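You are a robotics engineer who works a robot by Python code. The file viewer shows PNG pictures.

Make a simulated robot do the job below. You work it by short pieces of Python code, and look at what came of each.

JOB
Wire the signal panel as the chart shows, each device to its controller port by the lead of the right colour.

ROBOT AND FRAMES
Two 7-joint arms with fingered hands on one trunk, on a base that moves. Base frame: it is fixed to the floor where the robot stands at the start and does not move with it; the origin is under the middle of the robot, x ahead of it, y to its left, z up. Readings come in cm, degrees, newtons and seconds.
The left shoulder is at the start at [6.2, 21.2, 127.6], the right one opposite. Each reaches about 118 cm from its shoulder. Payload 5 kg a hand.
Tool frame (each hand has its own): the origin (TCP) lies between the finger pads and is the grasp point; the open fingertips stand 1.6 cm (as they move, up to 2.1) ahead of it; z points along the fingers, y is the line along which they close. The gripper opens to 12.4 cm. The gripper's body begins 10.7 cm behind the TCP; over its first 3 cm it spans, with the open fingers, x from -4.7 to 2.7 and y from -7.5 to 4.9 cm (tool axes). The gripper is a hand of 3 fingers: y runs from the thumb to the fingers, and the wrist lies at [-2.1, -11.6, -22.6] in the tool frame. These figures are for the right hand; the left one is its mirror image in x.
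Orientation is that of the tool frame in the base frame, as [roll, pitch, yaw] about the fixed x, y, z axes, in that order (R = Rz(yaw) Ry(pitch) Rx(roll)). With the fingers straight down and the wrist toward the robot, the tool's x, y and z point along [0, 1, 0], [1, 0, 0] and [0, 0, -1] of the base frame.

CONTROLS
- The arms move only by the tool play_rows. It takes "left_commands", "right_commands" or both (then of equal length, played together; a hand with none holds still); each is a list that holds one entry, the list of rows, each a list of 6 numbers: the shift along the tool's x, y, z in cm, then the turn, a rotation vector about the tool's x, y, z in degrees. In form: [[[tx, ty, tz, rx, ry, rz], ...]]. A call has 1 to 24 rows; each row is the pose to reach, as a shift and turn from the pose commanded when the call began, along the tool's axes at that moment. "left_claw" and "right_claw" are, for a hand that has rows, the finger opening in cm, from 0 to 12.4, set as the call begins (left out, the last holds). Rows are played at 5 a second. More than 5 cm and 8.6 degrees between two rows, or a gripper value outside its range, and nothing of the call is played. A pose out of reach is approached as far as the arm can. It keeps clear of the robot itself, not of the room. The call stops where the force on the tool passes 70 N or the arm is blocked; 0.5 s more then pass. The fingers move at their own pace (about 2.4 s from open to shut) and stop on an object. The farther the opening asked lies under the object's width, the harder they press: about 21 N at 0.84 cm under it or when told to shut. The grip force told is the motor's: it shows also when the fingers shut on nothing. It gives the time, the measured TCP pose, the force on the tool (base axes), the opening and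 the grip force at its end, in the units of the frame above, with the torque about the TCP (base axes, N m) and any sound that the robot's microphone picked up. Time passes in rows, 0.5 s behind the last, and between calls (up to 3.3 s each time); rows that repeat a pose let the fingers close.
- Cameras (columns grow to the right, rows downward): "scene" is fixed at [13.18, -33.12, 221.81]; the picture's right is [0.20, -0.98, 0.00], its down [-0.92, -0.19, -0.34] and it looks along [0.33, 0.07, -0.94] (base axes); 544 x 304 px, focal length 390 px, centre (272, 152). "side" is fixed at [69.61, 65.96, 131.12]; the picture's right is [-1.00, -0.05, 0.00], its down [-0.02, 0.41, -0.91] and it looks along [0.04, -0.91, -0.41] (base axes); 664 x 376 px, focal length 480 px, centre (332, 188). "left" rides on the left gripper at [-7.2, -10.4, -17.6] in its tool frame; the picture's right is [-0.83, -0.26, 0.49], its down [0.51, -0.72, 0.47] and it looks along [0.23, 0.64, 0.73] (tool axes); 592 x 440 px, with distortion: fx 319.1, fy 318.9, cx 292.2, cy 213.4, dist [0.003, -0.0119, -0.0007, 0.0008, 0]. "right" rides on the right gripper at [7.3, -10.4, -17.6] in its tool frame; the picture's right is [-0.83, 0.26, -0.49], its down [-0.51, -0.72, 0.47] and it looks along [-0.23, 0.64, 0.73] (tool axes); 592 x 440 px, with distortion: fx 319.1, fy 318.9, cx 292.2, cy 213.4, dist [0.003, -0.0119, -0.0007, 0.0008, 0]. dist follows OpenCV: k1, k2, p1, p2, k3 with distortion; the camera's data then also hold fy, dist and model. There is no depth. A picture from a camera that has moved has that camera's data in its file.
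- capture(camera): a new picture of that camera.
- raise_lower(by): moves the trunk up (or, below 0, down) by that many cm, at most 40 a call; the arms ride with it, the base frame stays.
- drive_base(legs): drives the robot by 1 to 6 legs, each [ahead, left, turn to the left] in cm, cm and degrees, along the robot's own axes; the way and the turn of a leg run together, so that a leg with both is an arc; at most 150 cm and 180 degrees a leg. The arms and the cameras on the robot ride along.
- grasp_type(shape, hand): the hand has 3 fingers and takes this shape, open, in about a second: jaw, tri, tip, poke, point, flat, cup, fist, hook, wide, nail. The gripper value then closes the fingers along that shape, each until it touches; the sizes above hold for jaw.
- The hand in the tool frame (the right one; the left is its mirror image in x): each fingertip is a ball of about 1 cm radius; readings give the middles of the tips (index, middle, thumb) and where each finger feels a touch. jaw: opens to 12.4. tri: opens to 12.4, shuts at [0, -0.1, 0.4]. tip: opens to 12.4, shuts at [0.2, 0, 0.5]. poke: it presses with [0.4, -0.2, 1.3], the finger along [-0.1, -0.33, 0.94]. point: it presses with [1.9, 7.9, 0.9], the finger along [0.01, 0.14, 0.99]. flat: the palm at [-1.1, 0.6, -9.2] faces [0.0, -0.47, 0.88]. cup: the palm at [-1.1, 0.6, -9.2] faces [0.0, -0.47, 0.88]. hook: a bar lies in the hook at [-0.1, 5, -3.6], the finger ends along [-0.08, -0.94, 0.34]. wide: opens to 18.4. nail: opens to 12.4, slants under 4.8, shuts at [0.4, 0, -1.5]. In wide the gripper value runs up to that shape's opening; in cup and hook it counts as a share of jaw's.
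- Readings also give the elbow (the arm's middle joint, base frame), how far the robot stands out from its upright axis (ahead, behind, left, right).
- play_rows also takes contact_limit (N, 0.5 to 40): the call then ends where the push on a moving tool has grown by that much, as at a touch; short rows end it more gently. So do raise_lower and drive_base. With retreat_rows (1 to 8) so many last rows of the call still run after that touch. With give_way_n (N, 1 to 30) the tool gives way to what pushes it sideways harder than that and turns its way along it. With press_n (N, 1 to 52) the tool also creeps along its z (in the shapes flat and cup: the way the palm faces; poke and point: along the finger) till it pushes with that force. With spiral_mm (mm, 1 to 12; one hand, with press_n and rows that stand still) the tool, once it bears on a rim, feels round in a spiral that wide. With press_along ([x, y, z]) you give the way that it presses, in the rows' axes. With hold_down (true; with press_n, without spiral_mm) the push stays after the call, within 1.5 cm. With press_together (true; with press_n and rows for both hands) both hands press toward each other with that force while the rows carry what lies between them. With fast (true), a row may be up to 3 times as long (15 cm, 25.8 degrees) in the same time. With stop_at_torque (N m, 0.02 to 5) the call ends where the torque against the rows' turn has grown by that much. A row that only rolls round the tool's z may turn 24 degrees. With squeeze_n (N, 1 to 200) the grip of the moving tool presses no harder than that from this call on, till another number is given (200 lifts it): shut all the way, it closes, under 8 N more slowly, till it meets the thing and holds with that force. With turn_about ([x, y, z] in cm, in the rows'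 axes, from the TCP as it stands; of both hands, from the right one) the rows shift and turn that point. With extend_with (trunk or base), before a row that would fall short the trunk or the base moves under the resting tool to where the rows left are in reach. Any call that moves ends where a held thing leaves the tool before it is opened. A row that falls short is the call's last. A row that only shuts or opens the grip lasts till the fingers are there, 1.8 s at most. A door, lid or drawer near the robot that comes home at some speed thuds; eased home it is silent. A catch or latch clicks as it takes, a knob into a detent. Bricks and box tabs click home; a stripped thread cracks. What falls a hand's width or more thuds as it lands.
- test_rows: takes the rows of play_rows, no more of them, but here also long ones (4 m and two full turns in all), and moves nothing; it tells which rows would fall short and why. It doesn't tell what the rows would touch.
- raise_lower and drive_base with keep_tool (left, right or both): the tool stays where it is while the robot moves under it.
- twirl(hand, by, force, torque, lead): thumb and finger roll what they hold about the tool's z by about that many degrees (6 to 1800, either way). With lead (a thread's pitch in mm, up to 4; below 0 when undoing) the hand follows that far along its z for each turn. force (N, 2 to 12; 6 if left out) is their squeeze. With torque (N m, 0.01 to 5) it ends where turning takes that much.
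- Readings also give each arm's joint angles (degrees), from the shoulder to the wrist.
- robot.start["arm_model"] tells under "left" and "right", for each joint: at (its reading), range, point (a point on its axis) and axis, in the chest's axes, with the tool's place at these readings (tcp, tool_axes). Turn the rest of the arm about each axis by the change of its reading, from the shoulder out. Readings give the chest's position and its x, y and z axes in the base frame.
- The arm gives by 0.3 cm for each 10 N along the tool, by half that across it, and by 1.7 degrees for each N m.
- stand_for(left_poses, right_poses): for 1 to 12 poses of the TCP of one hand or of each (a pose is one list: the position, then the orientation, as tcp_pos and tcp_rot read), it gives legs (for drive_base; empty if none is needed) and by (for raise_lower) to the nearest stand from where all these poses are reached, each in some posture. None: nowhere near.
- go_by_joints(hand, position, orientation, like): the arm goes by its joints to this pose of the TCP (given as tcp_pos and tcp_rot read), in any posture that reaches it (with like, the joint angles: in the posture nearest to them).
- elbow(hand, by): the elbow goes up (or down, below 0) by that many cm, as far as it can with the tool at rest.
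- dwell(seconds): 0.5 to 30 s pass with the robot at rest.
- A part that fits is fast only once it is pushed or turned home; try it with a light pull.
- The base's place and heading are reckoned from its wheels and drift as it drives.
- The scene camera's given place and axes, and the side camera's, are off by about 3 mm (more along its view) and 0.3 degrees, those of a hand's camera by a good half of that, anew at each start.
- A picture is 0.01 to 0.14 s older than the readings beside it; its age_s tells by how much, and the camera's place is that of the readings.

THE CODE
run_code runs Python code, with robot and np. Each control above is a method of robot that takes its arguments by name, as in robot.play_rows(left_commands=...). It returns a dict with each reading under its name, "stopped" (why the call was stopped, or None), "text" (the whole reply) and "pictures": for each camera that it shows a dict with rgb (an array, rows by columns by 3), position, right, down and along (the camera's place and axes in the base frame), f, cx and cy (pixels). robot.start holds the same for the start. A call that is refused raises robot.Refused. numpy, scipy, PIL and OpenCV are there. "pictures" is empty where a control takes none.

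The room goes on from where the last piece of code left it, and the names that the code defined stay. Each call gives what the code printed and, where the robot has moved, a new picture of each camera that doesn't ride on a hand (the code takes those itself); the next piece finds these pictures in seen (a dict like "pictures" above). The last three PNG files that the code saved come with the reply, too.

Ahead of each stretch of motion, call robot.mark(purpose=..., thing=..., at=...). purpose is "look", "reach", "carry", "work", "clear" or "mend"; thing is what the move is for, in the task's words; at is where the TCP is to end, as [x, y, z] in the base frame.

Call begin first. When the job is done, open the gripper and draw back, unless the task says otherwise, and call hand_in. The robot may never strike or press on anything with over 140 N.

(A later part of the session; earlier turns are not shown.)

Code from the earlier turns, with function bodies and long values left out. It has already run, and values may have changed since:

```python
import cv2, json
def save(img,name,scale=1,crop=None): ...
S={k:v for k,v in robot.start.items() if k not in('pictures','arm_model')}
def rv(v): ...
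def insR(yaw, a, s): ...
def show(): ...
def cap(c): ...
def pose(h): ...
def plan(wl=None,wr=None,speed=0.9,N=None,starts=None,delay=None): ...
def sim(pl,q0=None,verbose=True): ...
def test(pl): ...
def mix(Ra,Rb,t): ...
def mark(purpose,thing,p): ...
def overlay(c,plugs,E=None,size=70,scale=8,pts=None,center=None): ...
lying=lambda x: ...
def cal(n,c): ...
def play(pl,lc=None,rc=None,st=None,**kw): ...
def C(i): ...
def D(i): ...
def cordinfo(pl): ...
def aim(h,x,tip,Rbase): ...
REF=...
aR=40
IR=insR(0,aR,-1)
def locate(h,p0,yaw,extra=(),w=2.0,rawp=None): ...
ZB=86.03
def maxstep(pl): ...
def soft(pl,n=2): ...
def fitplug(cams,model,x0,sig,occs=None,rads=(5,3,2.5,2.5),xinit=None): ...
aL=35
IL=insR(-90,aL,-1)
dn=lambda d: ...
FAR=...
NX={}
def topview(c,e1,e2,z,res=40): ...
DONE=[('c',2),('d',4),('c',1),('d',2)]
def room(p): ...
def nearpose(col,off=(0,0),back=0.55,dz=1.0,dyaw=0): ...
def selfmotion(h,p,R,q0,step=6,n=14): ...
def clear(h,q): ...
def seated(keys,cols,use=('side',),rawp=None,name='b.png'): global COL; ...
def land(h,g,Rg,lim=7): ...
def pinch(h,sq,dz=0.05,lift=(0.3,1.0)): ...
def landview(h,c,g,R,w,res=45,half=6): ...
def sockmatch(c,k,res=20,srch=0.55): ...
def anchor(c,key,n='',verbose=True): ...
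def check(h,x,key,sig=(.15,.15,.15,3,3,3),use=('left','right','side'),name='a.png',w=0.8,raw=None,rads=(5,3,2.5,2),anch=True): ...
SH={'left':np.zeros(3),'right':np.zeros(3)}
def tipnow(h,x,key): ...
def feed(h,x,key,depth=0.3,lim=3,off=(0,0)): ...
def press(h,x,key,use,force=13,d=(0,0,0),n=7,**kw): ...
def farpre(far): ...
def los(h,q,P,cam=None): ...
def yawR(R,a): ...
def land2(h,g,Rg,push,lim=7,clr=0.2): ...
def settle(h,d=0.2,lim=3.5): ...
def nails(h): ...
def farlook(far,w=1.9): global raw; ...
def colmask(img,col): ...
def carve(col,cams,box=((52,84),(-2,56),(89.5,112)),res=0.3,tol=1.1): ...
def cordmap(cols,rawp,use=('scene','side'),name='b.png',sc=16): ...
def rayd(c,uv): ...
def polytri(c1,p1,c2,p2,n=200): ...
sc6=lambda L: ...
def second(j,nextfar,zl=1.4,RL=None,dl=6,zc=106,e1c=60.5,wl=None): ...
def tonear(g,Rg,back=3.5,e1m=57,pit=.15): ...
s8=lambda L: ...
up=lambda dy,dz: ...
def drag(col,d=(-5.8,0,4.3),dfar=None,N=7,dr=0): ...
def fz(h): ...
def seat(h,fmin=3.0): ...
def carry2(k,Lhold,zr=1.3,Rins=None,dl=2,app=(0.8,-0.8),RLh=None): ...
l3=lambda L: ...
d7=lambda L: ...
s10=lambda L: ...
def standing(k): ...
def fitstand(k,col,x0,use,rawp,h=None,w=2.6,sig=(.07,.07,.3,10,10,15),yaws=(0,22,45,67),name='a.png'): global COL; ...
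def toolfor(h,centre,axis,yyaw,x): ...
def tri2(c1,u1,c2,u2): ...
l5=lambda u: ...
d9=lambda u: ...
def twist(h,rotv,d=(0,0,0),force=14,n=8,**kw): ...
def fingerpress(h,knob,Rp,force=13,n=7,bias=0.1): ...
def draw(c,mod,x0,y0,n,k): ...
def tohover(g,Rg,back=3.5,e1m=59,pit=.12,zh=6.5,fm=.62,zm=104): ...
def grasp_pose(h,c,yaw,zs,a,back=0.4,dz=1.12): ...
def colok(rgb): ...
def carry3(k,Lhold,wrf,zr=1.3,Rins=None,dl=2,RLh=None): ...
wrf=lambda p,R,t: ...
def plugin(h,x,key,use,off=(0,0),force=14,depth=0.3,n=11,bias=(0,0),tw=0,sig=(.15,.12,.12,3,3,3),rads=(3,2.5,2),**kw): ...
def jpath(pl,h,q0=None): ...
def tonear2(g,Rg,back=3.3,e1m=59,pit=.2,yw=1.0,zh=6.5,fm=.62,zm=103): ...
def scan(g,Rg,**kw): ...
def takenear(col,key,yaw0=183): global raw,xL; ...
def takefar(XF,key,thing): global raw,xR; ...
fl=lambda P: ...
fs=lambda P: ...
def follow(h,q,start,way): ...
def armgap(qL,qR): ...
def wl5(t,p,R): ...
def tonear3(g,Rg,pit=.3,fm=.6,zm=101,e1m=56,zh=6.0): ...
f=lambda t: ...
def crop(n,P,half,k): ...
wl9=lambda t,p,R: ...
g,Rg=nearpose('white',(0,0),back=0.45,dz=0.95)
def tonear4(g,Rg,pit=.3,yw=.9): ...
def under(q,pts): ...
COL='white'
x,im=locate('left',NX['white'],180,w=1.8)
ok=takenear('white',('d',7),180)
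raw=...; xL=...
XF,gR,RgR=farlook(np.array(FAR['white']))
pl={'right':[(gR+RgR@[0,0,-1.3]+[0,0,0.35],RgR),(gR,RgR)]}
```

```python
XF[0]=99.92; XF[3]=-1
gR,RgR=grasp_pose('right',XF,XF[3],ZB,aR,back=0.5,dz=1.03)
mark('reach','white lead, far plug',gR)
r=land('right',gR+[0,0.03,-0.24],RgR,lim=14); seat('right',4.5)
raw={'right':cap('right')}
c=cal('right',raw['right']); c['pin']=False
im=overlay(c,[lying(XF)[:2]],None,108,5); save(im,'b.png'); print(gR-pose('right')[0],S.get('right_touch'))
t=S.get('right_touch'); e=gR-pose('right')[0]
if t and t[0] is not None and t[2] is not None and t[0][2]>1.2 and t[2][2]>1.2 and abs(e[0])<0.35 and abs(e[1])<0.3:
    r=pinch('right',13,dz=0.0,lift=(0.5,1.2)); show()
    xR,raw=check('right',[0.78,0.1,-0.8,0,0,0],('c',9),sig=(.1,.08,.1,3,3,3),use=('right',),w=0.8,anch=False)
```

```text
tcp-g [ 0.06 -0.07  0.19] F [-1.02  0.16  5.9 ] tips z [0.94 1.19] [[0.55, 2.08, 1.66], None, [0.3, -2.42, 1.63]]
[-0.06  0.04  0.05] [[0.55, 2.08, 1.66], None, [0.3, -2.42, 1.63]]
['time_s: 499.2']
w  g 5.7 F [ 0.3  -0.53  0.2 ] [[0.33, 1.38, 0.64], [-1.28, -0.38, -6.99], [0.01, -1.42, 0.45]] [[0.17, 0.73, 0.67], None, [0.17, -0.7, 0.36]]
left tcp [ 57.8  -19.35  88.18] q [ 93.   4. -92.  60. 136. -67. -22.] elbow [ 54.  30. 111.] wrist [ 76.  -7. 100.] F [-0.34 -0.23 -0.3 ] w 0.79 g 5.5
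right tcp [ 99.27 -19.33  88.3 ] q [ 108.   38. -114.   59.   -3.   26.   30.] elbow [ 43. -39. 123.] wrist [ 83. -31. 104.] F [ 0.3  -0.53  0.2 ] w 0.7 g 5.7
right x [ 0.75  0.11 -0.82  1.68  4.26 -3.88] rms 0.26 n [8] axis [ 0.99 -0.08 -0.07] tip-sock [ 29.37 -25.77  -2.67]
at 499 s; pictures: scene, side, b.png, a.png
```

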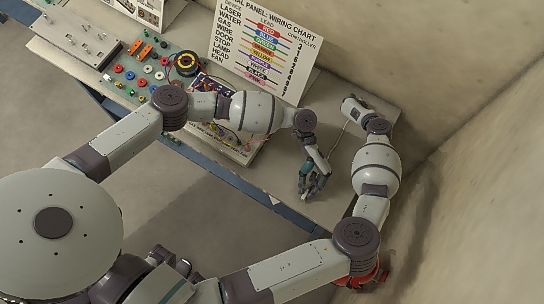

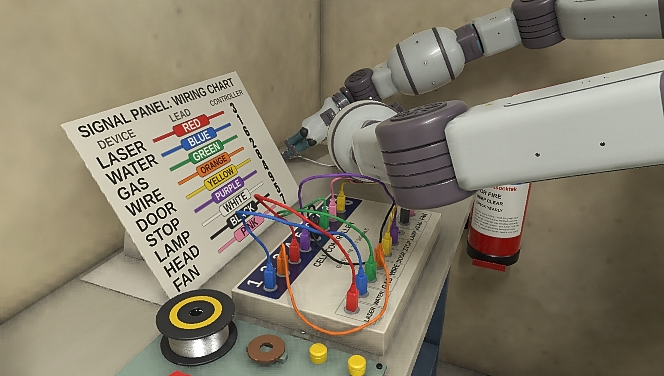

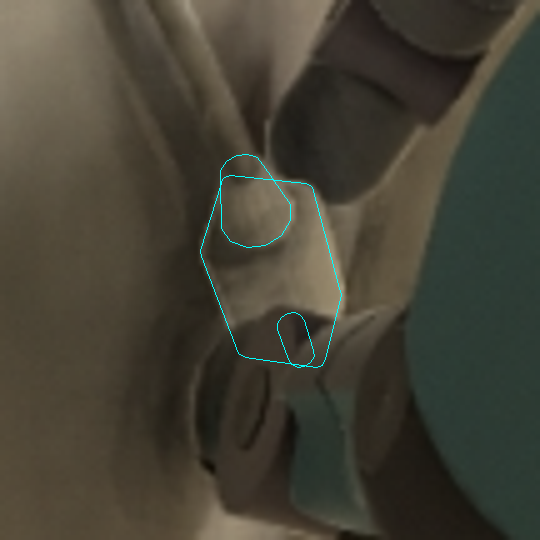

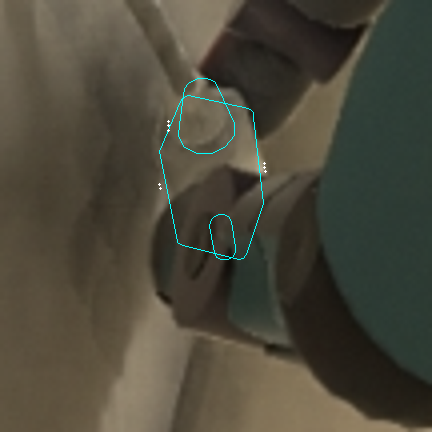

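```python
xR=np.array([0.72,0.1,-0.8,0,0,0.])
pl_,Rl=pose('left'); pr_,Rr=pose('right')
tg=aim('right',xR,C(9)+[0.0,-0.05,1.4],IR); Lh=np.array([60,20,111.])
f=lambda t:pl_[1]+(Lh[1]-pl_[1])*t
wl=[([58.8,f(.02),97],Rl),([59.2,f(.18),105],mix(Rl,IL,.17)),([59.2,f(.55),111.5],mix(Rl,IL,.58)),([59.8,f(.9),112],mix(Rl,IL,.93)),(Lh,IL)]
wr=[(pr_+[-0.8,0,2.7],Rr),([95.5,-17.8,96.5],mix(Rr,tg[1],.08)),([90,-13,102],mix(Rr,tg[1],.38)),([82,-3.5,102],mix(Rr,tg[1],.85)),(tg[0]+[5.3,-2.5,3.8],tg[1]),(tg[0]+[4.2,-0.6,1.2],tg[1])]
pl=plan(wl,wr,speed=0.86); N=len(pl['left'])
pl['right']+=[(tg[0]+[a,c_,b],tg[1]) for a,c_,b in((3.2,-.3,.5),(1.9,-.1,.1),(.7,0,0),(0,0,0))]; pl['left']+=[pl['left'][-1]]*4
sim(pl); print(maxstep(pl),len(pl['left'])); test(pl); cordinfo(pl)
for i in range(0,len(pl['left']),2): print(i,pl['left'][i][0].round(),pl['right'][i][0].round(1))
```

```text
rows 25 {('left', 'bench'): (5.5, 'hand', 0), ('left', 'plugs'): (4.0, 'fore', 0), ('right', 'wall'): (5.1, 'upper', 24), 'arms': (3.7, 'hand', 'cam', 4)}
  left [ 127.   65. -100.  137.   70.  -43.  -15.] elbow [ 34.  73. 132.]
  right [ 121.   45. -122.  111.   33.  -21.  118.] elbow [ 39. -43. 130.]
0.82 25
every row is in reach
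  gap,low [(34, 83), (31, 86), (28, 90), (26, 93), (25, 95), (26, 96), (26, 97), (26, 98), (26, 98), (27, 96), (27, 94), (26, 93), (25, 92)]
0 [ 58. -19.  89.] [ 98.9 -19.3  89.6]
2 [ 59. -19.  95.] [ 96.1 -18.2  95.7]
4 [ 59. -16. 101.] [ 93.3 -16.2  99.4]
6 [ 59. -12. 105.] [ 91.4 -14.4 101.5]
8 [ 59.  -7. 108.] [ 89.4 -12.3 102. ]
10 [ 59.  -3. 110.] [ 87.4 -10.3 102. ]
12 [ 59.   2. 111.] [ 85.5  -8.1 102. ]
14 [ 59.   6. 112.] [ 83.5  -5.5 102. ]
16 [ 60.  11. 112.] [ 81.1  -2.1 101.7]
18 [ 60.  17. 112.] [78.3  2.9 98.4]
20 [ 60.  20. 111.] [77.1  4.9 95.7]
22 [ 60.  20. 111.] [74.8  5.4 94.6]
24 [ 60.  20. 111.] [72.9  5.5 94.5]
at 499 s; pictures: scene, side
```

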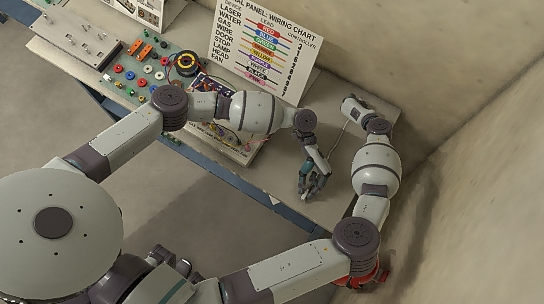

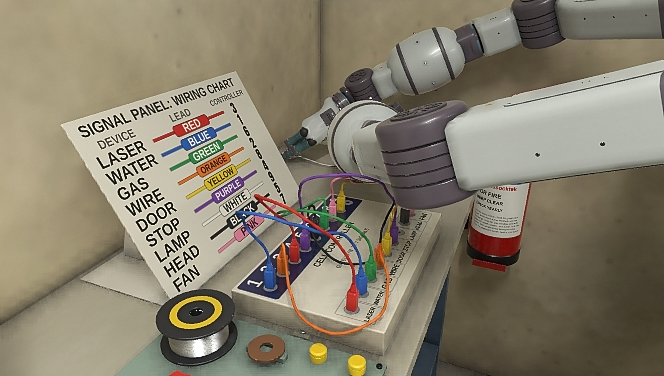

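```python
pl=plan(wl,wr,N=20)
pl['right']+=[(tg[0]+[a,c_,b],tg[1]) for a,c_,b in((3.2,-.3,.5),(1.9,-.1,.1),(.7,0,0),(0,0,0))]; pl['left']+=[pl['left'][-1]]*4
sim(pl); print(maxstep(pl),len(pl['left']))
mark('carry','white lead, plug to port 9',tg[0])
r=play(pl); show()
xR,raw=check('right',xR,('c',9),sig=(.2,.15,.2,4,5,5),use=('right','left','side'))
save(np.hstack([cv2.resize(raw['side']['rgb'][60:260,280:460],None,fx=4.4,fy=4.4,interpolation=cv2.INTER_CUBIC),cv2.resize(raw['left']['rgb'],None,fx=2,fy=2,interpolation=cv2.INTER_CUBIC)]),'b.png')
```

```text
rows 24 {('left', 'bench'): (5.6, 'hand', 0), ('left', 'plugs'): (4.0, 'fore', 0), ('right', 'wall'): (5.1, 'upper', 23), 'arms': (3.7, 'hand', 'cam', 4)}
  left [ 127.   65. -100.  137.   70.  -43.  -15.] elbow [ 34.  73. 132.]
  right [ 121.   45. -122.  111.   33.  -21.  118.] elbow [ 39. -43. 130.]
0.87 24
left tcp [ 60.07  19.72 111.22] q [127.  65. -99. 137.  71. -44. -15.] elbow [ 35.  73. 132.] wrist [ 49.  31. 131.] F [-0.08 -0.67 -1.6 ] w 0.99 g 5.4
right tcp [72.81  5.56 94.56] q [ 122.   45. -122.  111.   34.  -21.  117.] elbow [ 39. -43. 131.] wrist [ 61. -11. 111.] F [ 0.38  0.99 -0.6 ] w 0.69 g 6.4
   right no socket seen
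   left anchor [-0.09  0.09] n 1 sd [0. 0.]
   side anchor [-0.07  0.1 ] n 1 sd [0. 0.]
right x [ 0.7   0.13 -0.9   1.94 -4.08  2.53] rms 0.41 n [27, 20, 19] axis [ 0.04 -0.07 -1.  ] tip-sock [-0.02 -0.08  1.47]
at 505 s; pictures: scene, side, a.png, b.png
```

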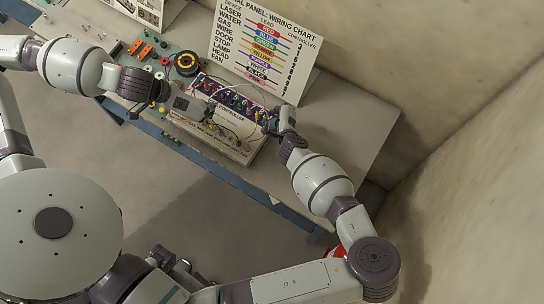

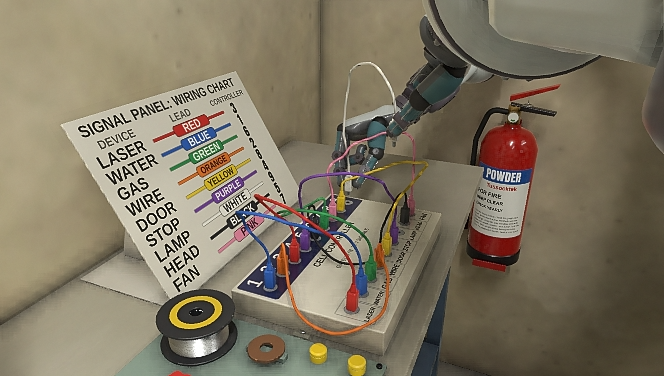

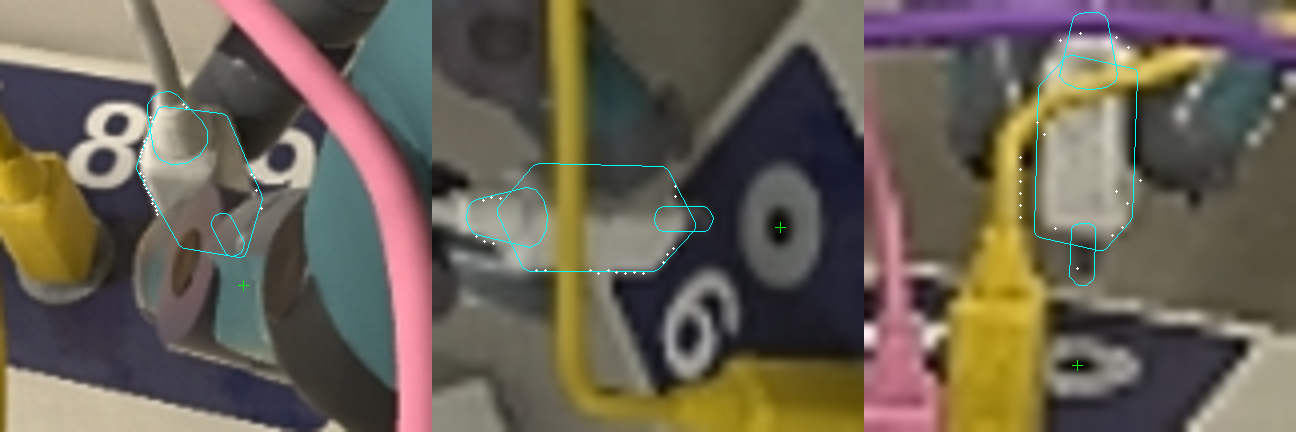

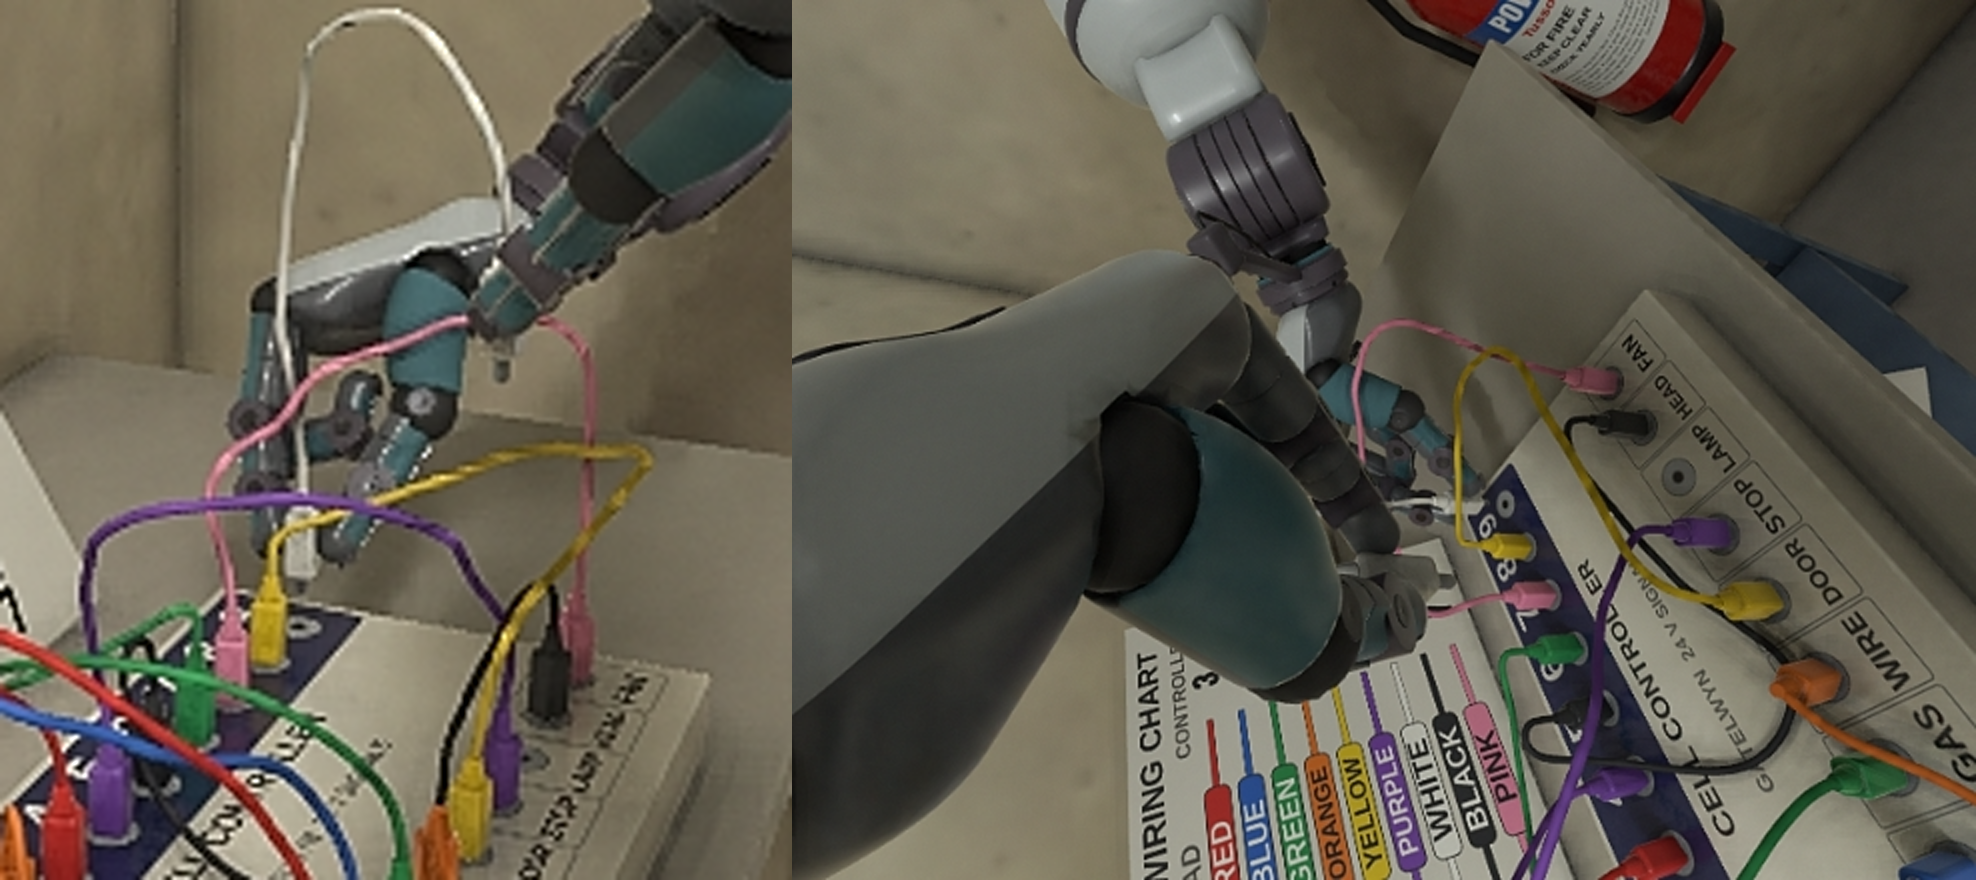

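```python
def capav(n,k=5):
    cs=[cap(n) for i in range(k)]; c=dict(cs[-1]); c['rgb']=np.mean([q['rgb'].astype(float) for q in cs],0).round().astype(np.uint8); return c
raw={n:capav(n) for n in('right','left','side')}
for x0,nm in(([0.55,0.12,-0.85,0,0,0],'a.png'),([0.7,0.12,-0.8,0,-2,2],'b.png')):
    x,_=check('right',x0,('c',9),sig=(.2,.12,.15,4,4,4),use=('right','left','side'),raw=raw,rads=(2,1.75,1.5,1.5),name=nm)
print(S['right_fingertips'],S.get('right_touch'))
```

```text
right no socket seen
   left anchor [-0.1   0.08] n 1 sd [0. 0.]
   side anchor [-0.07  0.1 ] n 1 sd [0. 0.]
right x [ 0.59  0.08 -0.89  0.1  -2.33  0.49] rms 0.23 n [28, 21, 16] axis [ 0.01 -0.04 -1.  ] tip-sock [-0.14 -0.02  1.58]
   right no socket seen
   left anchor [-0.1   0.08] n 1 sd [0. 0.]
   side anchor [-0.07  0.1 ] n 1 sd [0. 0.]
right x [ 0.58  0.06 -0.89 -0.23 -1.94 -3.08] rms 0.18 n [29, 23, 15] axis [-0.05 -0.04 -1.  ] tip-sock [-0.31 -0.    1.59]
[[0.33, 1.38, 0.64], [-1.33, -0.24, -7.09], [-0.06, -1.53, 0.35]] [[0.24, 0.73, 0.65], None, [0.17, -0.68, 0.4]]
at 505 s; pictures: a.png, b.png
```

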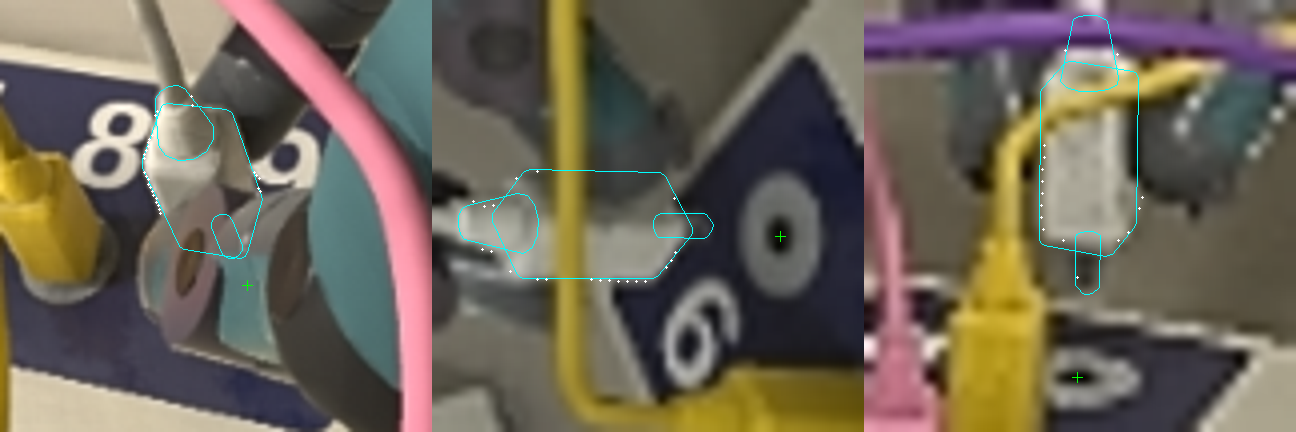

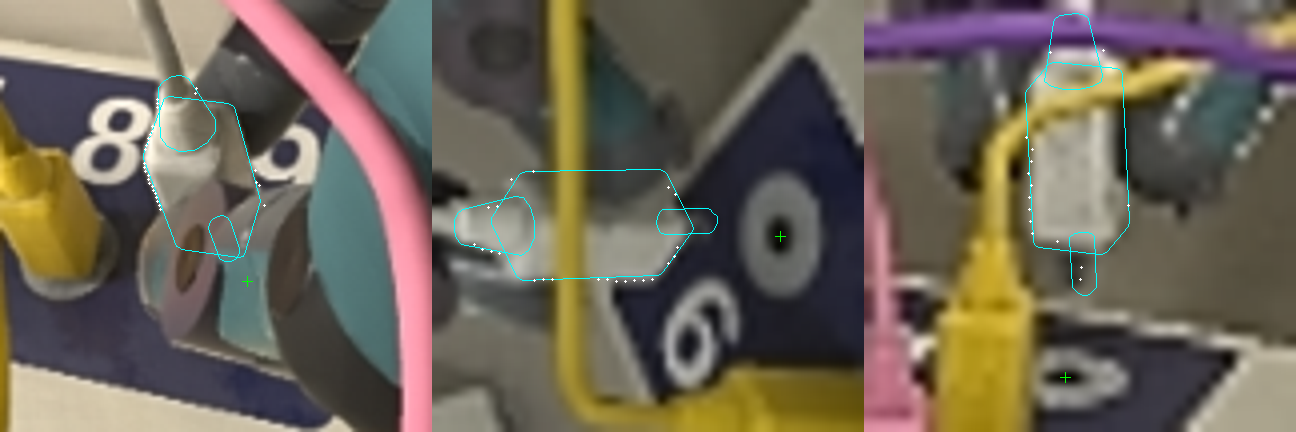

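```python
xR=np.array([0.59,0.08,-0.89,0,-2.0,0.]); SH['right']=np.zeros(3)
mark('work','white plug into port 9',aim('right',xR,C(9)-[0,0,1],pose('right')[1])[0])
feed('right',xR,('c',9),0.32,off=(0.05,0))
raw={n:capav(n,3) for n in('right','left','side')}
x2,_=check('right',xR,('c',9),sig=(.12,.12,.12,3,3,3),use=('right','left','side'),raw=raw,rads=(2,1.75,1.5))
print(tipnow('right',x2,('c',9)),S['right_fingertips'],S.get('right_touch'))
```

```text
fed: tip-sock [-0.02  0.02 -0.32] F [ 0.22 -0.03  1.7 ] g 5.9
   right no socket seen
   left no socket seen
   side no socket seen
right x [ 0.55  0.12 -0.78  0.58 -3.37  1.46] rms 0.13 n [5, 20, 10] axis [ 0.02 -0.02 -1.  ] tip-sock [ 0.09 -0.15 -0.28]
(array([ 0.09, -0.15, -0.28]), array([ 0.02, -0.02, -1.  ])) [[0.33, 1.38, 0.64], [-1.33, -0.24, -7.09], [-0.06, -1.53, 0.35]] [[0.22, 0.73, 0.62], None, [0.03, -0.72, 0.41]]
at 506 s; pictures: scene, side, a.png
```

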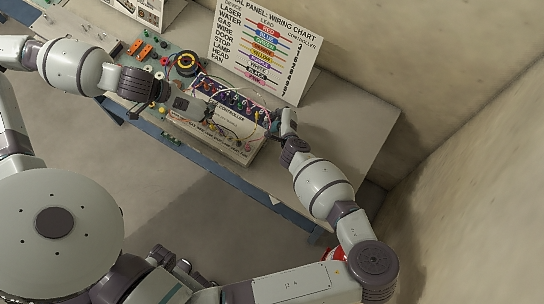

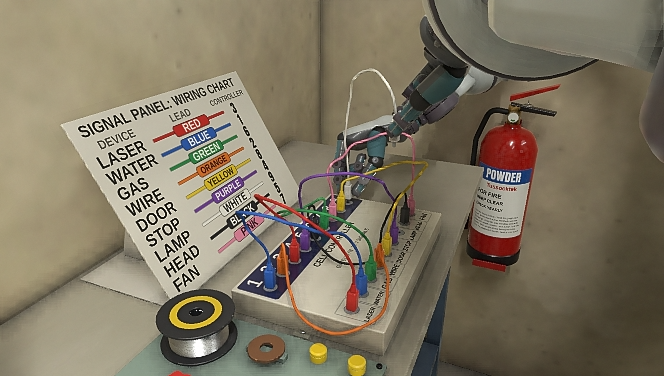

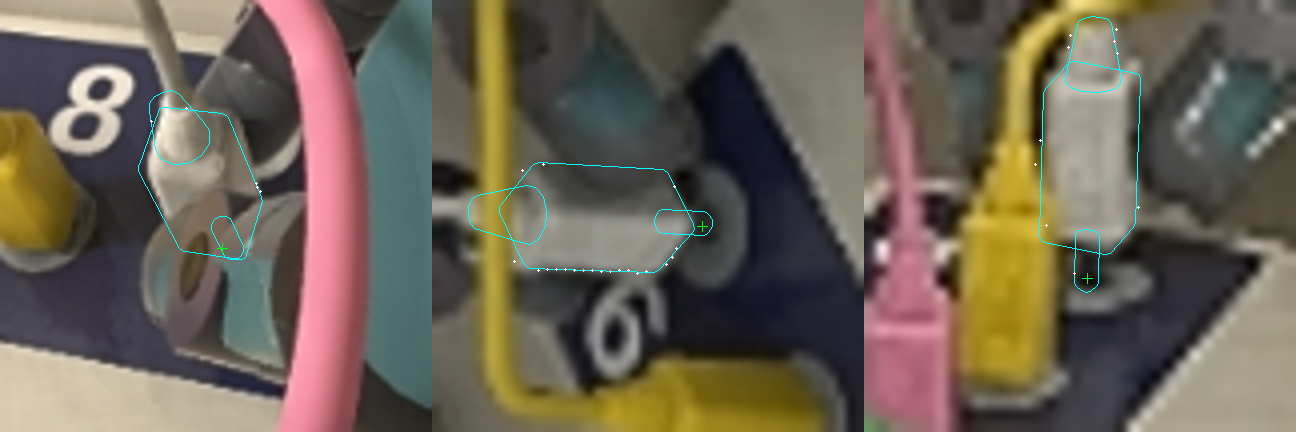

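```python
r=twist('right',(0,0,0),d=(0.0,0.0,-0.35),force=14,n=10,squeeze_n=21)
raw={n:capav(n,3) for n in('right','left','side')}
x1,p1,R1=fitstand(('c',9),'white',[0,0,0.2,0,0,0],('left','side'),raw,h='right',w=0.8,yaws=(0,15),name='a.png')
P=C(9)+[0,0,2]; save(np.hstack([crop('right',P,70,640),crop('left',P,40,640),crop('side',P,30,640)]),'b.png')
```

```text
['time_s: 508.6', 'heard: snap']
tcp [72.89  5.31 91.79] F [ 0.49 -0.46 11.4 ] T [ 0.05 -0.    0.01] g 20.7 [[0.5, 1.23, 0.54], [-1.21, -0.34, -7.13], [0.08, -1.38, 0.23]] [[0.31, 0.7, 0.53], None, [0.14, -0.7, 0.4]]
   [-0.14 -0.17  0.02  1.08  0.31  0.01] 0.22 [25, 19]
   [-0.01 -0.22  0.09  0.79 -0.23 21.66] 0.41 [25, 24]
('c', 9) white gap 0.02 axis [-0.01  0.02 -1.  ] y-yaw 90.0 centre [72.91  6.17 91.41]
at 509 s; pictures: scene, side, a.png, b.png
```

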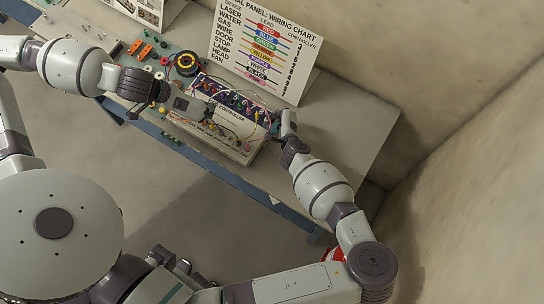

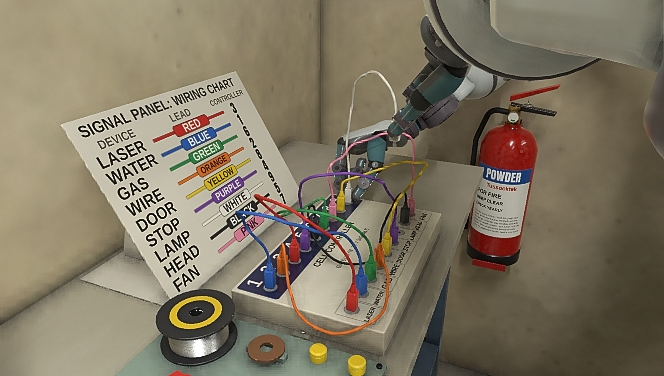

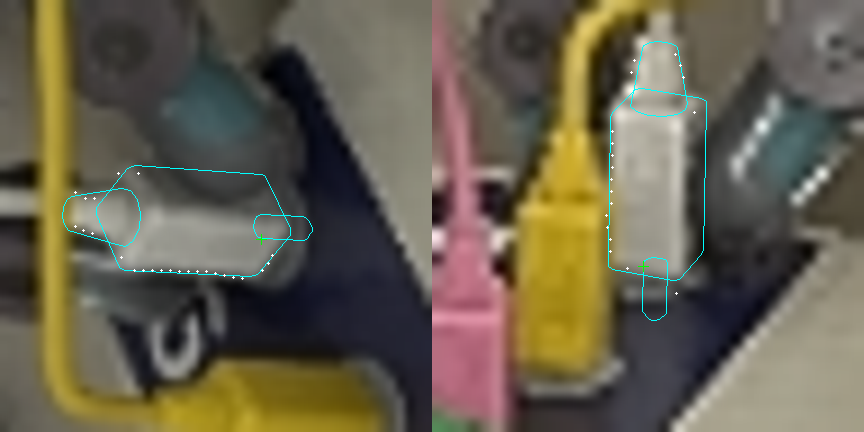

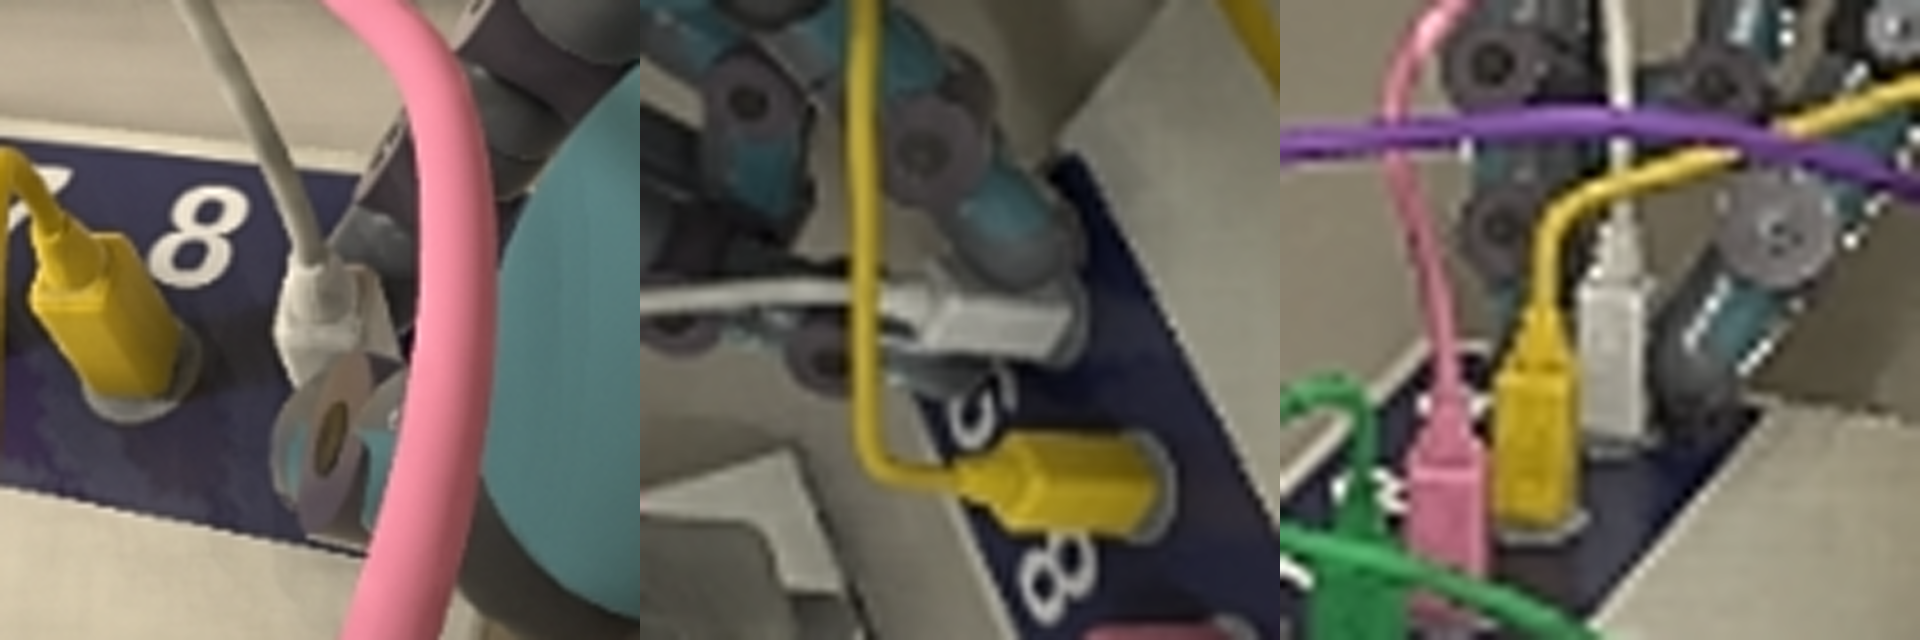

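```python
DONE.append(('c',9))
xL,_=check('left',xL,('d',7),use=('left','side'),anch=False,raw=raw,sig=(.2,.1,.2,4,4,4),rads=(3,2.5,2,2))
save(raw['left']['rgb'],'b.png',5,(310,140,530,360)); save(raw['side']['rgb'],'c.png',9,(345,130,445,260))
print(S['left_fingertips'],S.get('left_touch'))
```

```text
left x [  0.91  -0.2   -0.67   6.32  -1.4  -11.13] rms 0.2 n [7, 7] axis [-0.02  0.2  -0.98] tip-sock [-0.04  6.46 18.  ]
[[-0.29, 1.4, 0.48], [1.26, -0.36, -7.03], [-0.11, -1.58, 0.41]] [[-0.19, 0.72, 0.49], None, [-0.17, -0.68, 0.41]]
at 509 s; pictures: a.png, b.png, c.png
```

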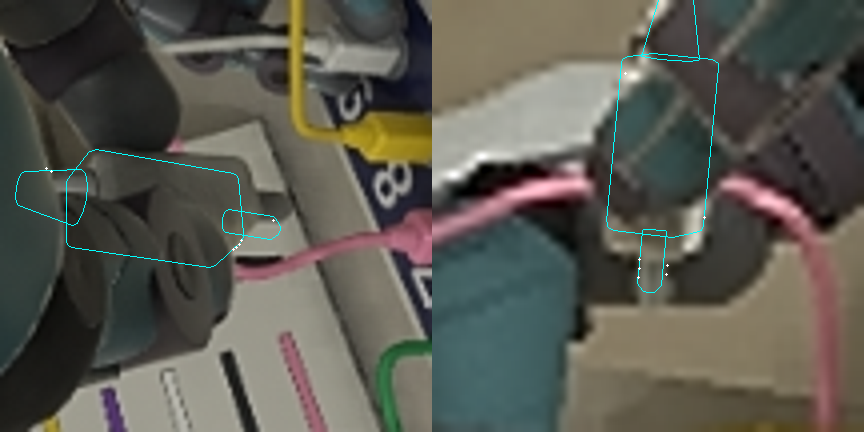

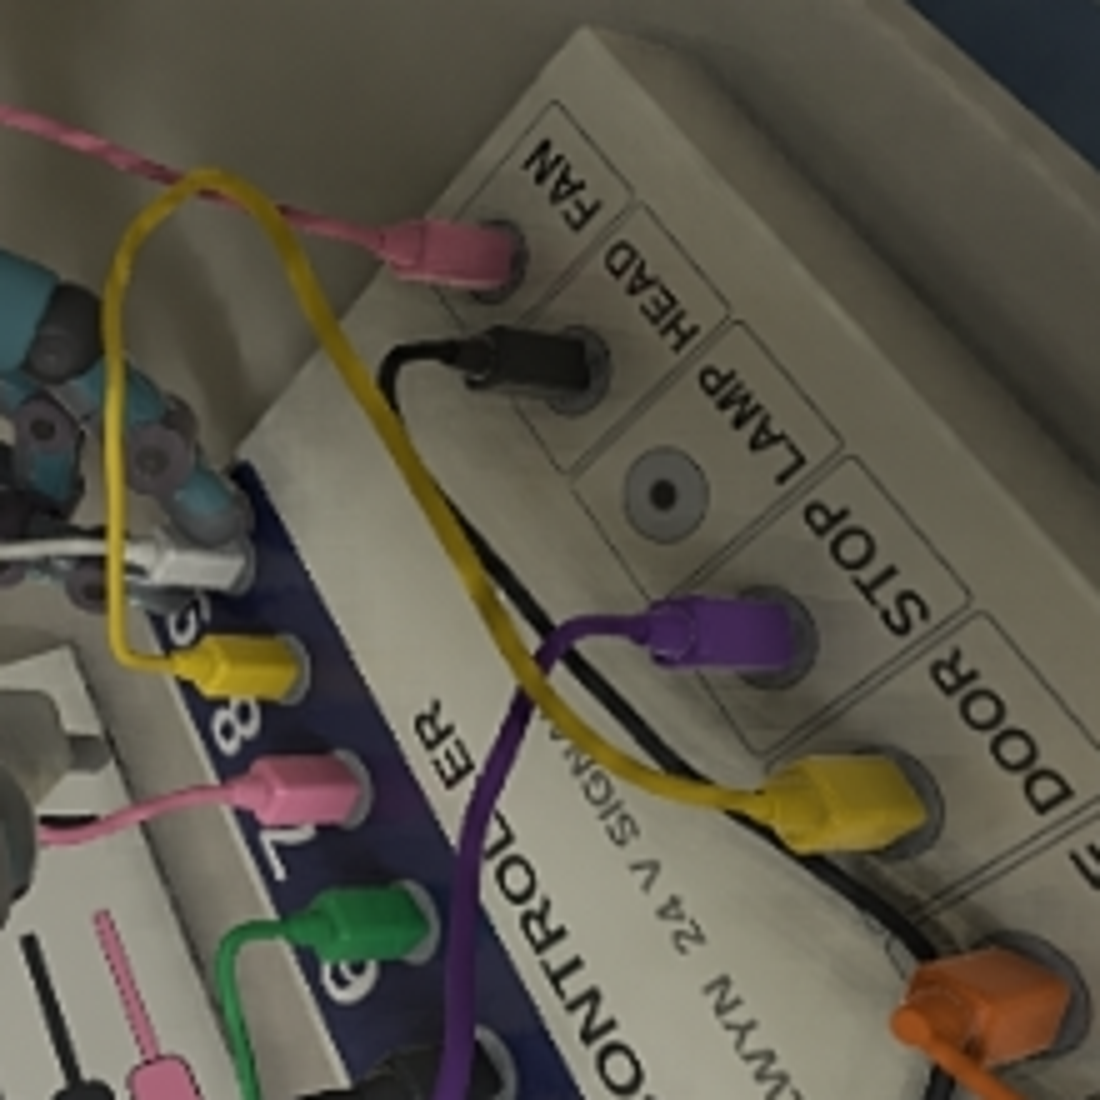

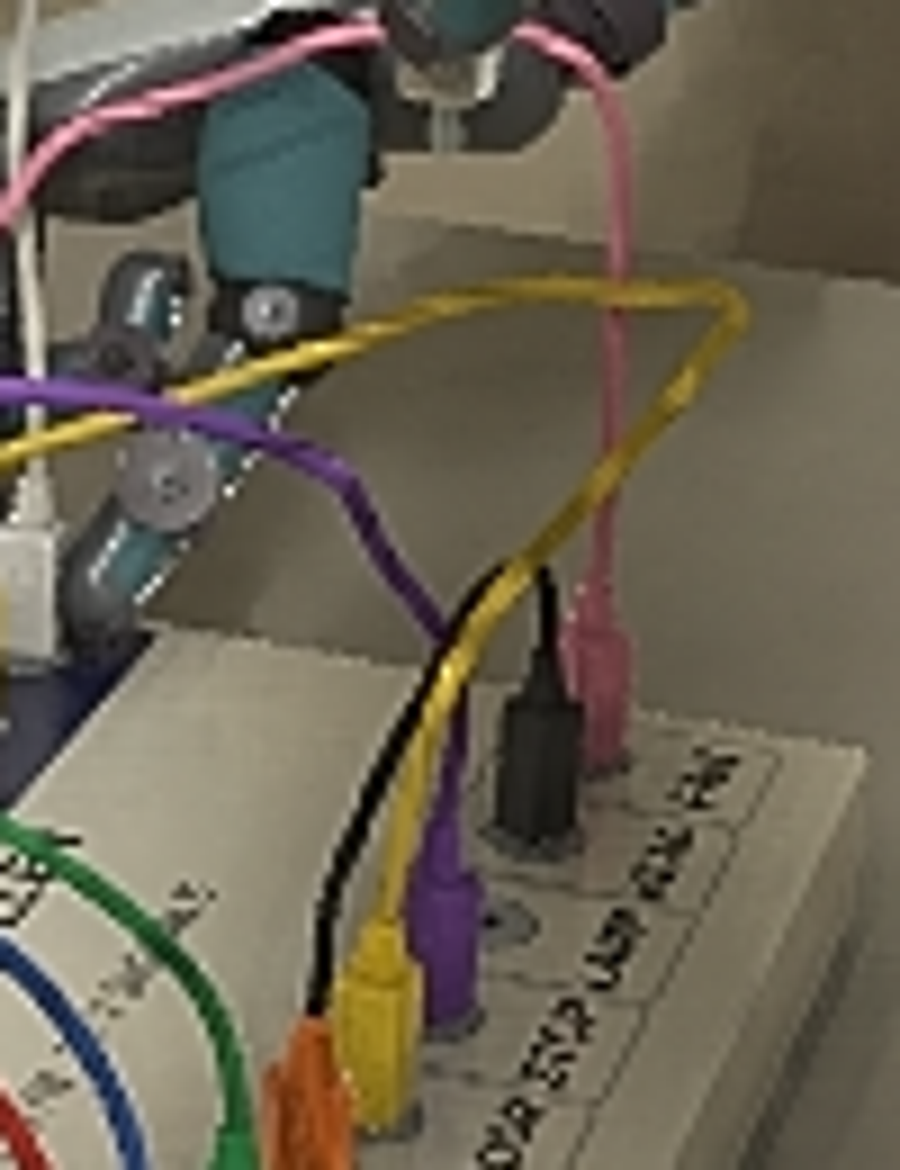

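```python
_colok0=colok
def colok(rgb):
    if COL=='white':
        ch=rgb/(rgb.sum(-1,keepdims=True)+1e-6); ref=np.array(REF['white'],float)
        return (rgb.mean(-1)>48)&(np.linalg.norm(ch-ref/ref.sum(),axis=-1)<0.07)
    return _colok0(rgb)
xL,_=check('left',[1.1,-0.05,-0.65,6,-1,-4],('d',7),use=('left','side'),anch=False,raw=raw,sig=(.2,.1,.2,4,4,4),rads=(3,2.5,2,2))
cL=cal('left',raw['left']); cS=cal('side',raw['side'])
fl=lambda P:np.array(P,float)/5+[310,140]; fs=lambda P:np.array(P,float)/9+[345,130]
print('yellow'); polytri(cL,fl([(700,795),(600,750),(520,670),(460,550),(390,430),(320,320),(270,215),(210,175),(140,230),(110,350),(113,520)]),cS,fs([(385,920),(410,780),(450,670),(520,570),(610,480),(690,380),(740,315),(700,292),(560,285),(420,315),(280,365),(150,410),(0,460)]))
print('black'); polytri(cL,fl([(390,390),(440,490),(500,570),(600,680),(690,780)]),cS,fs([(547,650),(535,565),(490,580),(440,650),(380,780),(330,900),(318,1010)]))
```

```text
left x [ 1.33 -0.03 -0.72  5.34 -1.46 -2.65] rms 0.21 n [51, 16] axis [-0.03  0.05 -1.  ] tip-sock [-0.02  5.94 17.53]
yellow
0 [[60.4, 21.2, 95.3, np.float64(0.5)]]
1 [[60.1, 20.5, 97.7, np.float64(1.7)]]
2 [[59.2, 19.5, 99.7, np.float64(2.8)]]
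3 [[59.8, 16.5, 98.5, np.float64(3.0)]]
4 [[57.8, 15.5, 101.2, np.float64(4.5)]]
5 [[57.1, 13.8, 102.4, np.float64(5.5)]]
6 [[57.7, 10.0, 101.1, np.float64(5.7)]]
7 [[58.4, 7.9, 101.0, np.float64(6.8)]]
8 [[61.5, 6.0, 100.1, np.float64(7.9)]]
9 [[65.6, 5.6, 98.4, np.float64(9.3)]]
10 [[69.8, 7.6, 96.7, np.float64(11.0)]]
black
0 [[60.7, 11.3, 96.3, np.float64(1.0)], [63.3, 8.5, 92.5, np.float64(3.1)]]
1 [[59.8, 15.0, 98.0, np.float64(1.0)], [62.2, 12.7, 94.6, np.float64(3.1)]]
2 [[59.2, 17.4, 98.7, np.float64(0.7)], [62.0, 15.1, 94.5, np.float64(3.5)]]
3 [[58.3, 20.3, 99.2, np.float64(0.2)], [62.1, 17.7, 93.5, np.float64(4.4)]]
4 [[61.9, 20.1, 93.0, np.float64(5.1)]]
at 509 s; pictures: a.png
```

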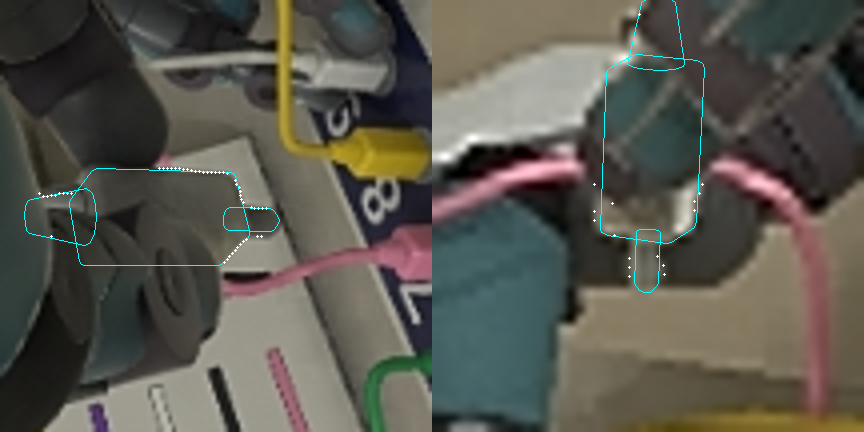

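```python
RL=insR(-86,aL,-1); tgL=aim('left',xL,D(7)+[0,0,0.9],RL); tp=tgL[0]+[-3.0,0,0]; p,R=pose('left'); pr_,Rr=pose('right')
wl=[([56.5,16.5,109],mix(R,tgL[1],.3)),([54.4,14.6,104],mix(R,tgL[1],.7)),([54.5,tp[1],98.3],tgL[1]),(tp+[-1.0,0,0.9],tgL[1]),(tp,tgL[1])]
Rh=farpre((90,-15))[1]
for E_,m_ in(([84,-13,106],.35),([86,-12,104],.5),([88,-14,104],.7)):
    wr=[(pr_+[0.05,-0.1,0.9],Rr),(pr_+[0.8,-2.8,4],Rr),([78.5,-4.5,101],mix(Rr,Rh,m_*.4)),(E_,mix(Rr,Rh,m_))]
    pl=soft(plan(wl,wr,speed=0.75,delay={'right':2,'left':5})); sim(pl); print(maxstep(pl),jpath(pl,'left')[:,3].max(),los('left',jpath(pl,'left')[-1],D(7)+[-3,0,2]))
test(pl)
```

```text
row 8 left ik short
row 9 left ik short
rows 14 {('right', 'wall'): (3.8, 'upper', 4), ('right', 'plugs'): (5.6, 'hand', 1)}
  left [ 97.  57. -94. 139.  29. -48.   7.] elbow [ 39.  69. 119.]
  right [ 146.   44. -145.   93.    8.   12.  114.] elbow [ 36. -43. 144.]
0.72 143.73477888577443 (2.9, 'fore')
row 9 left ik short
row 10 left ik short
row 11 left ik short
rows 17 {('right', 'wall'): (3.7, 'upper', 4), ('right', 'plugs'): (5.6, 'hand', 1)}
  left [ 93.  57. -90. 139.  30. -49.   5.] elbow [ 38.  69. 117.]
  right [ 143.   41. -143.   91.   18.   11.   86.] elbow [ 38. -41. 143.]
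0.69 143.68263340859394 (3.6, 'fore')
row 10 left ik short
row 11 left ik short
row 12 left ik short
row 13 left ik short
rows 20 {('right', 'wall'): (3.8, 'upper', 4), ('right', 'plugs'): (5.6, 'hand', 1)}
  left [ 90.  57. -86. 139.  31. -50.   2.] elbow [ 38.  69. 116.]
  right [ 139.   44. -138.   89.    5.   13.   72.] elbow [ 37. -43. 140.]
0.74 143.9931144244525 (3.5, 'fore')
left hand would fall short: row 11, 12, 13 (row 11: joint 4 at its end (1 is at the shoulder); short by 0.8 cm and 0.0 degrees; another posture of the arm reaches the last pose; with extend_with the robot looks for a place from which the rows are in reach)
left fingertips at the last pose, as now bent (base frame): [[58.1, -7.7, 94.0], [55.6, -4.9, 100.8], [59.0, -4.9, 94.0]]
right fingertips at the last pose, as now bent (base frame): [[78.9, -42.2, 103.2], [75.0, -43.7, 110.0], [77.1, -44.2, 102.8]]
at 509 s; pictures: scene, side
```

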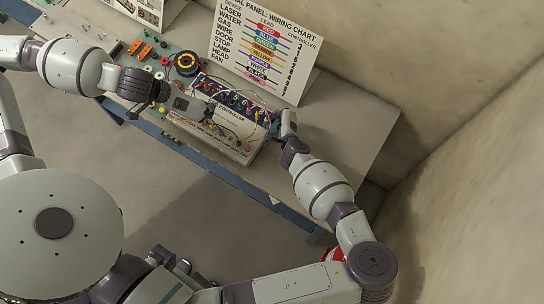

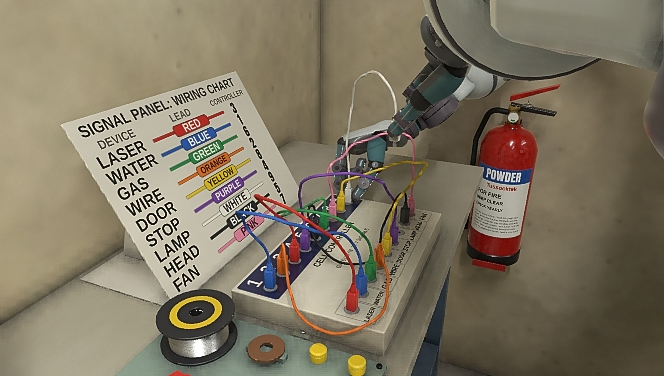

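```python
Rd=rv([0,8,0])@yawR(tgL[1],-12); print(Rd[:,2],tgL[1][:,2])
wl=[([56.8,16.5,109],mix(R,Rd,.6)),([54.6,14.6,104],Rd),([54.7,tp[1],98.3],mix(Rd,tgL[1],.3)),(tp+[-1.0,0,0.9],mix(Rd,tgL[1],.85)),(tp,tgL[1])]
for E_,m_ in(([89,-13,102],.7),([90,-14,100],.85)):
    wr=[(pr_+[0.1,-0.1,0.9],Rr),(pr_+[1.3,-2.8,3.6],Rr),([80,-5,100],mix(Rr,Rh,m_*.4)),(E_,mix(Rr,Rh,m_))]
    pl=soft(plan(wl,wr,speed=0.85,delay={'right':2,'left':5})); sim(pl); print(maxstep(pl),jpath(pl,'left')[:,3].max(),los('left',jpath(pl,'left')[-1],D(7)+[-3,0,2]))
test(pl)
```

```text
[ 0.46 -0.12 -0.88] [ 0.59  0.   -0.8 ]
rows 19 {('right', 'wall'): (4.1, 'upper', 3), ('right', 'plugs'): (5.6, 'hand', 1)}
  left [101.  57. -99. 139.  27. -46.  11.] elbow [ 39.  69. 120.]
  right [ 136.   43. -135.   87.    4.   12.   72.] elbow [ 39. -42. 139.]
0.79 140.06663654341344 (0.8, 'upper')
rows 21 {('right', 'wall'): (4.1, 'upper', 3), ('right', 'plugs'): (5.6, 'hand', 1)}
  left [101.  57. -99. 139.  27. -46.  11.] elbow [ 39.  69. 120.]
  right [ 130.   45. -129.   86.   -6.   13.   60.] elbow [ 39. -43. 135.]
0.82 140.02930793696217 (0.8, 'upper')
every row is in reach
at 509 s; pictures: scene, side
```

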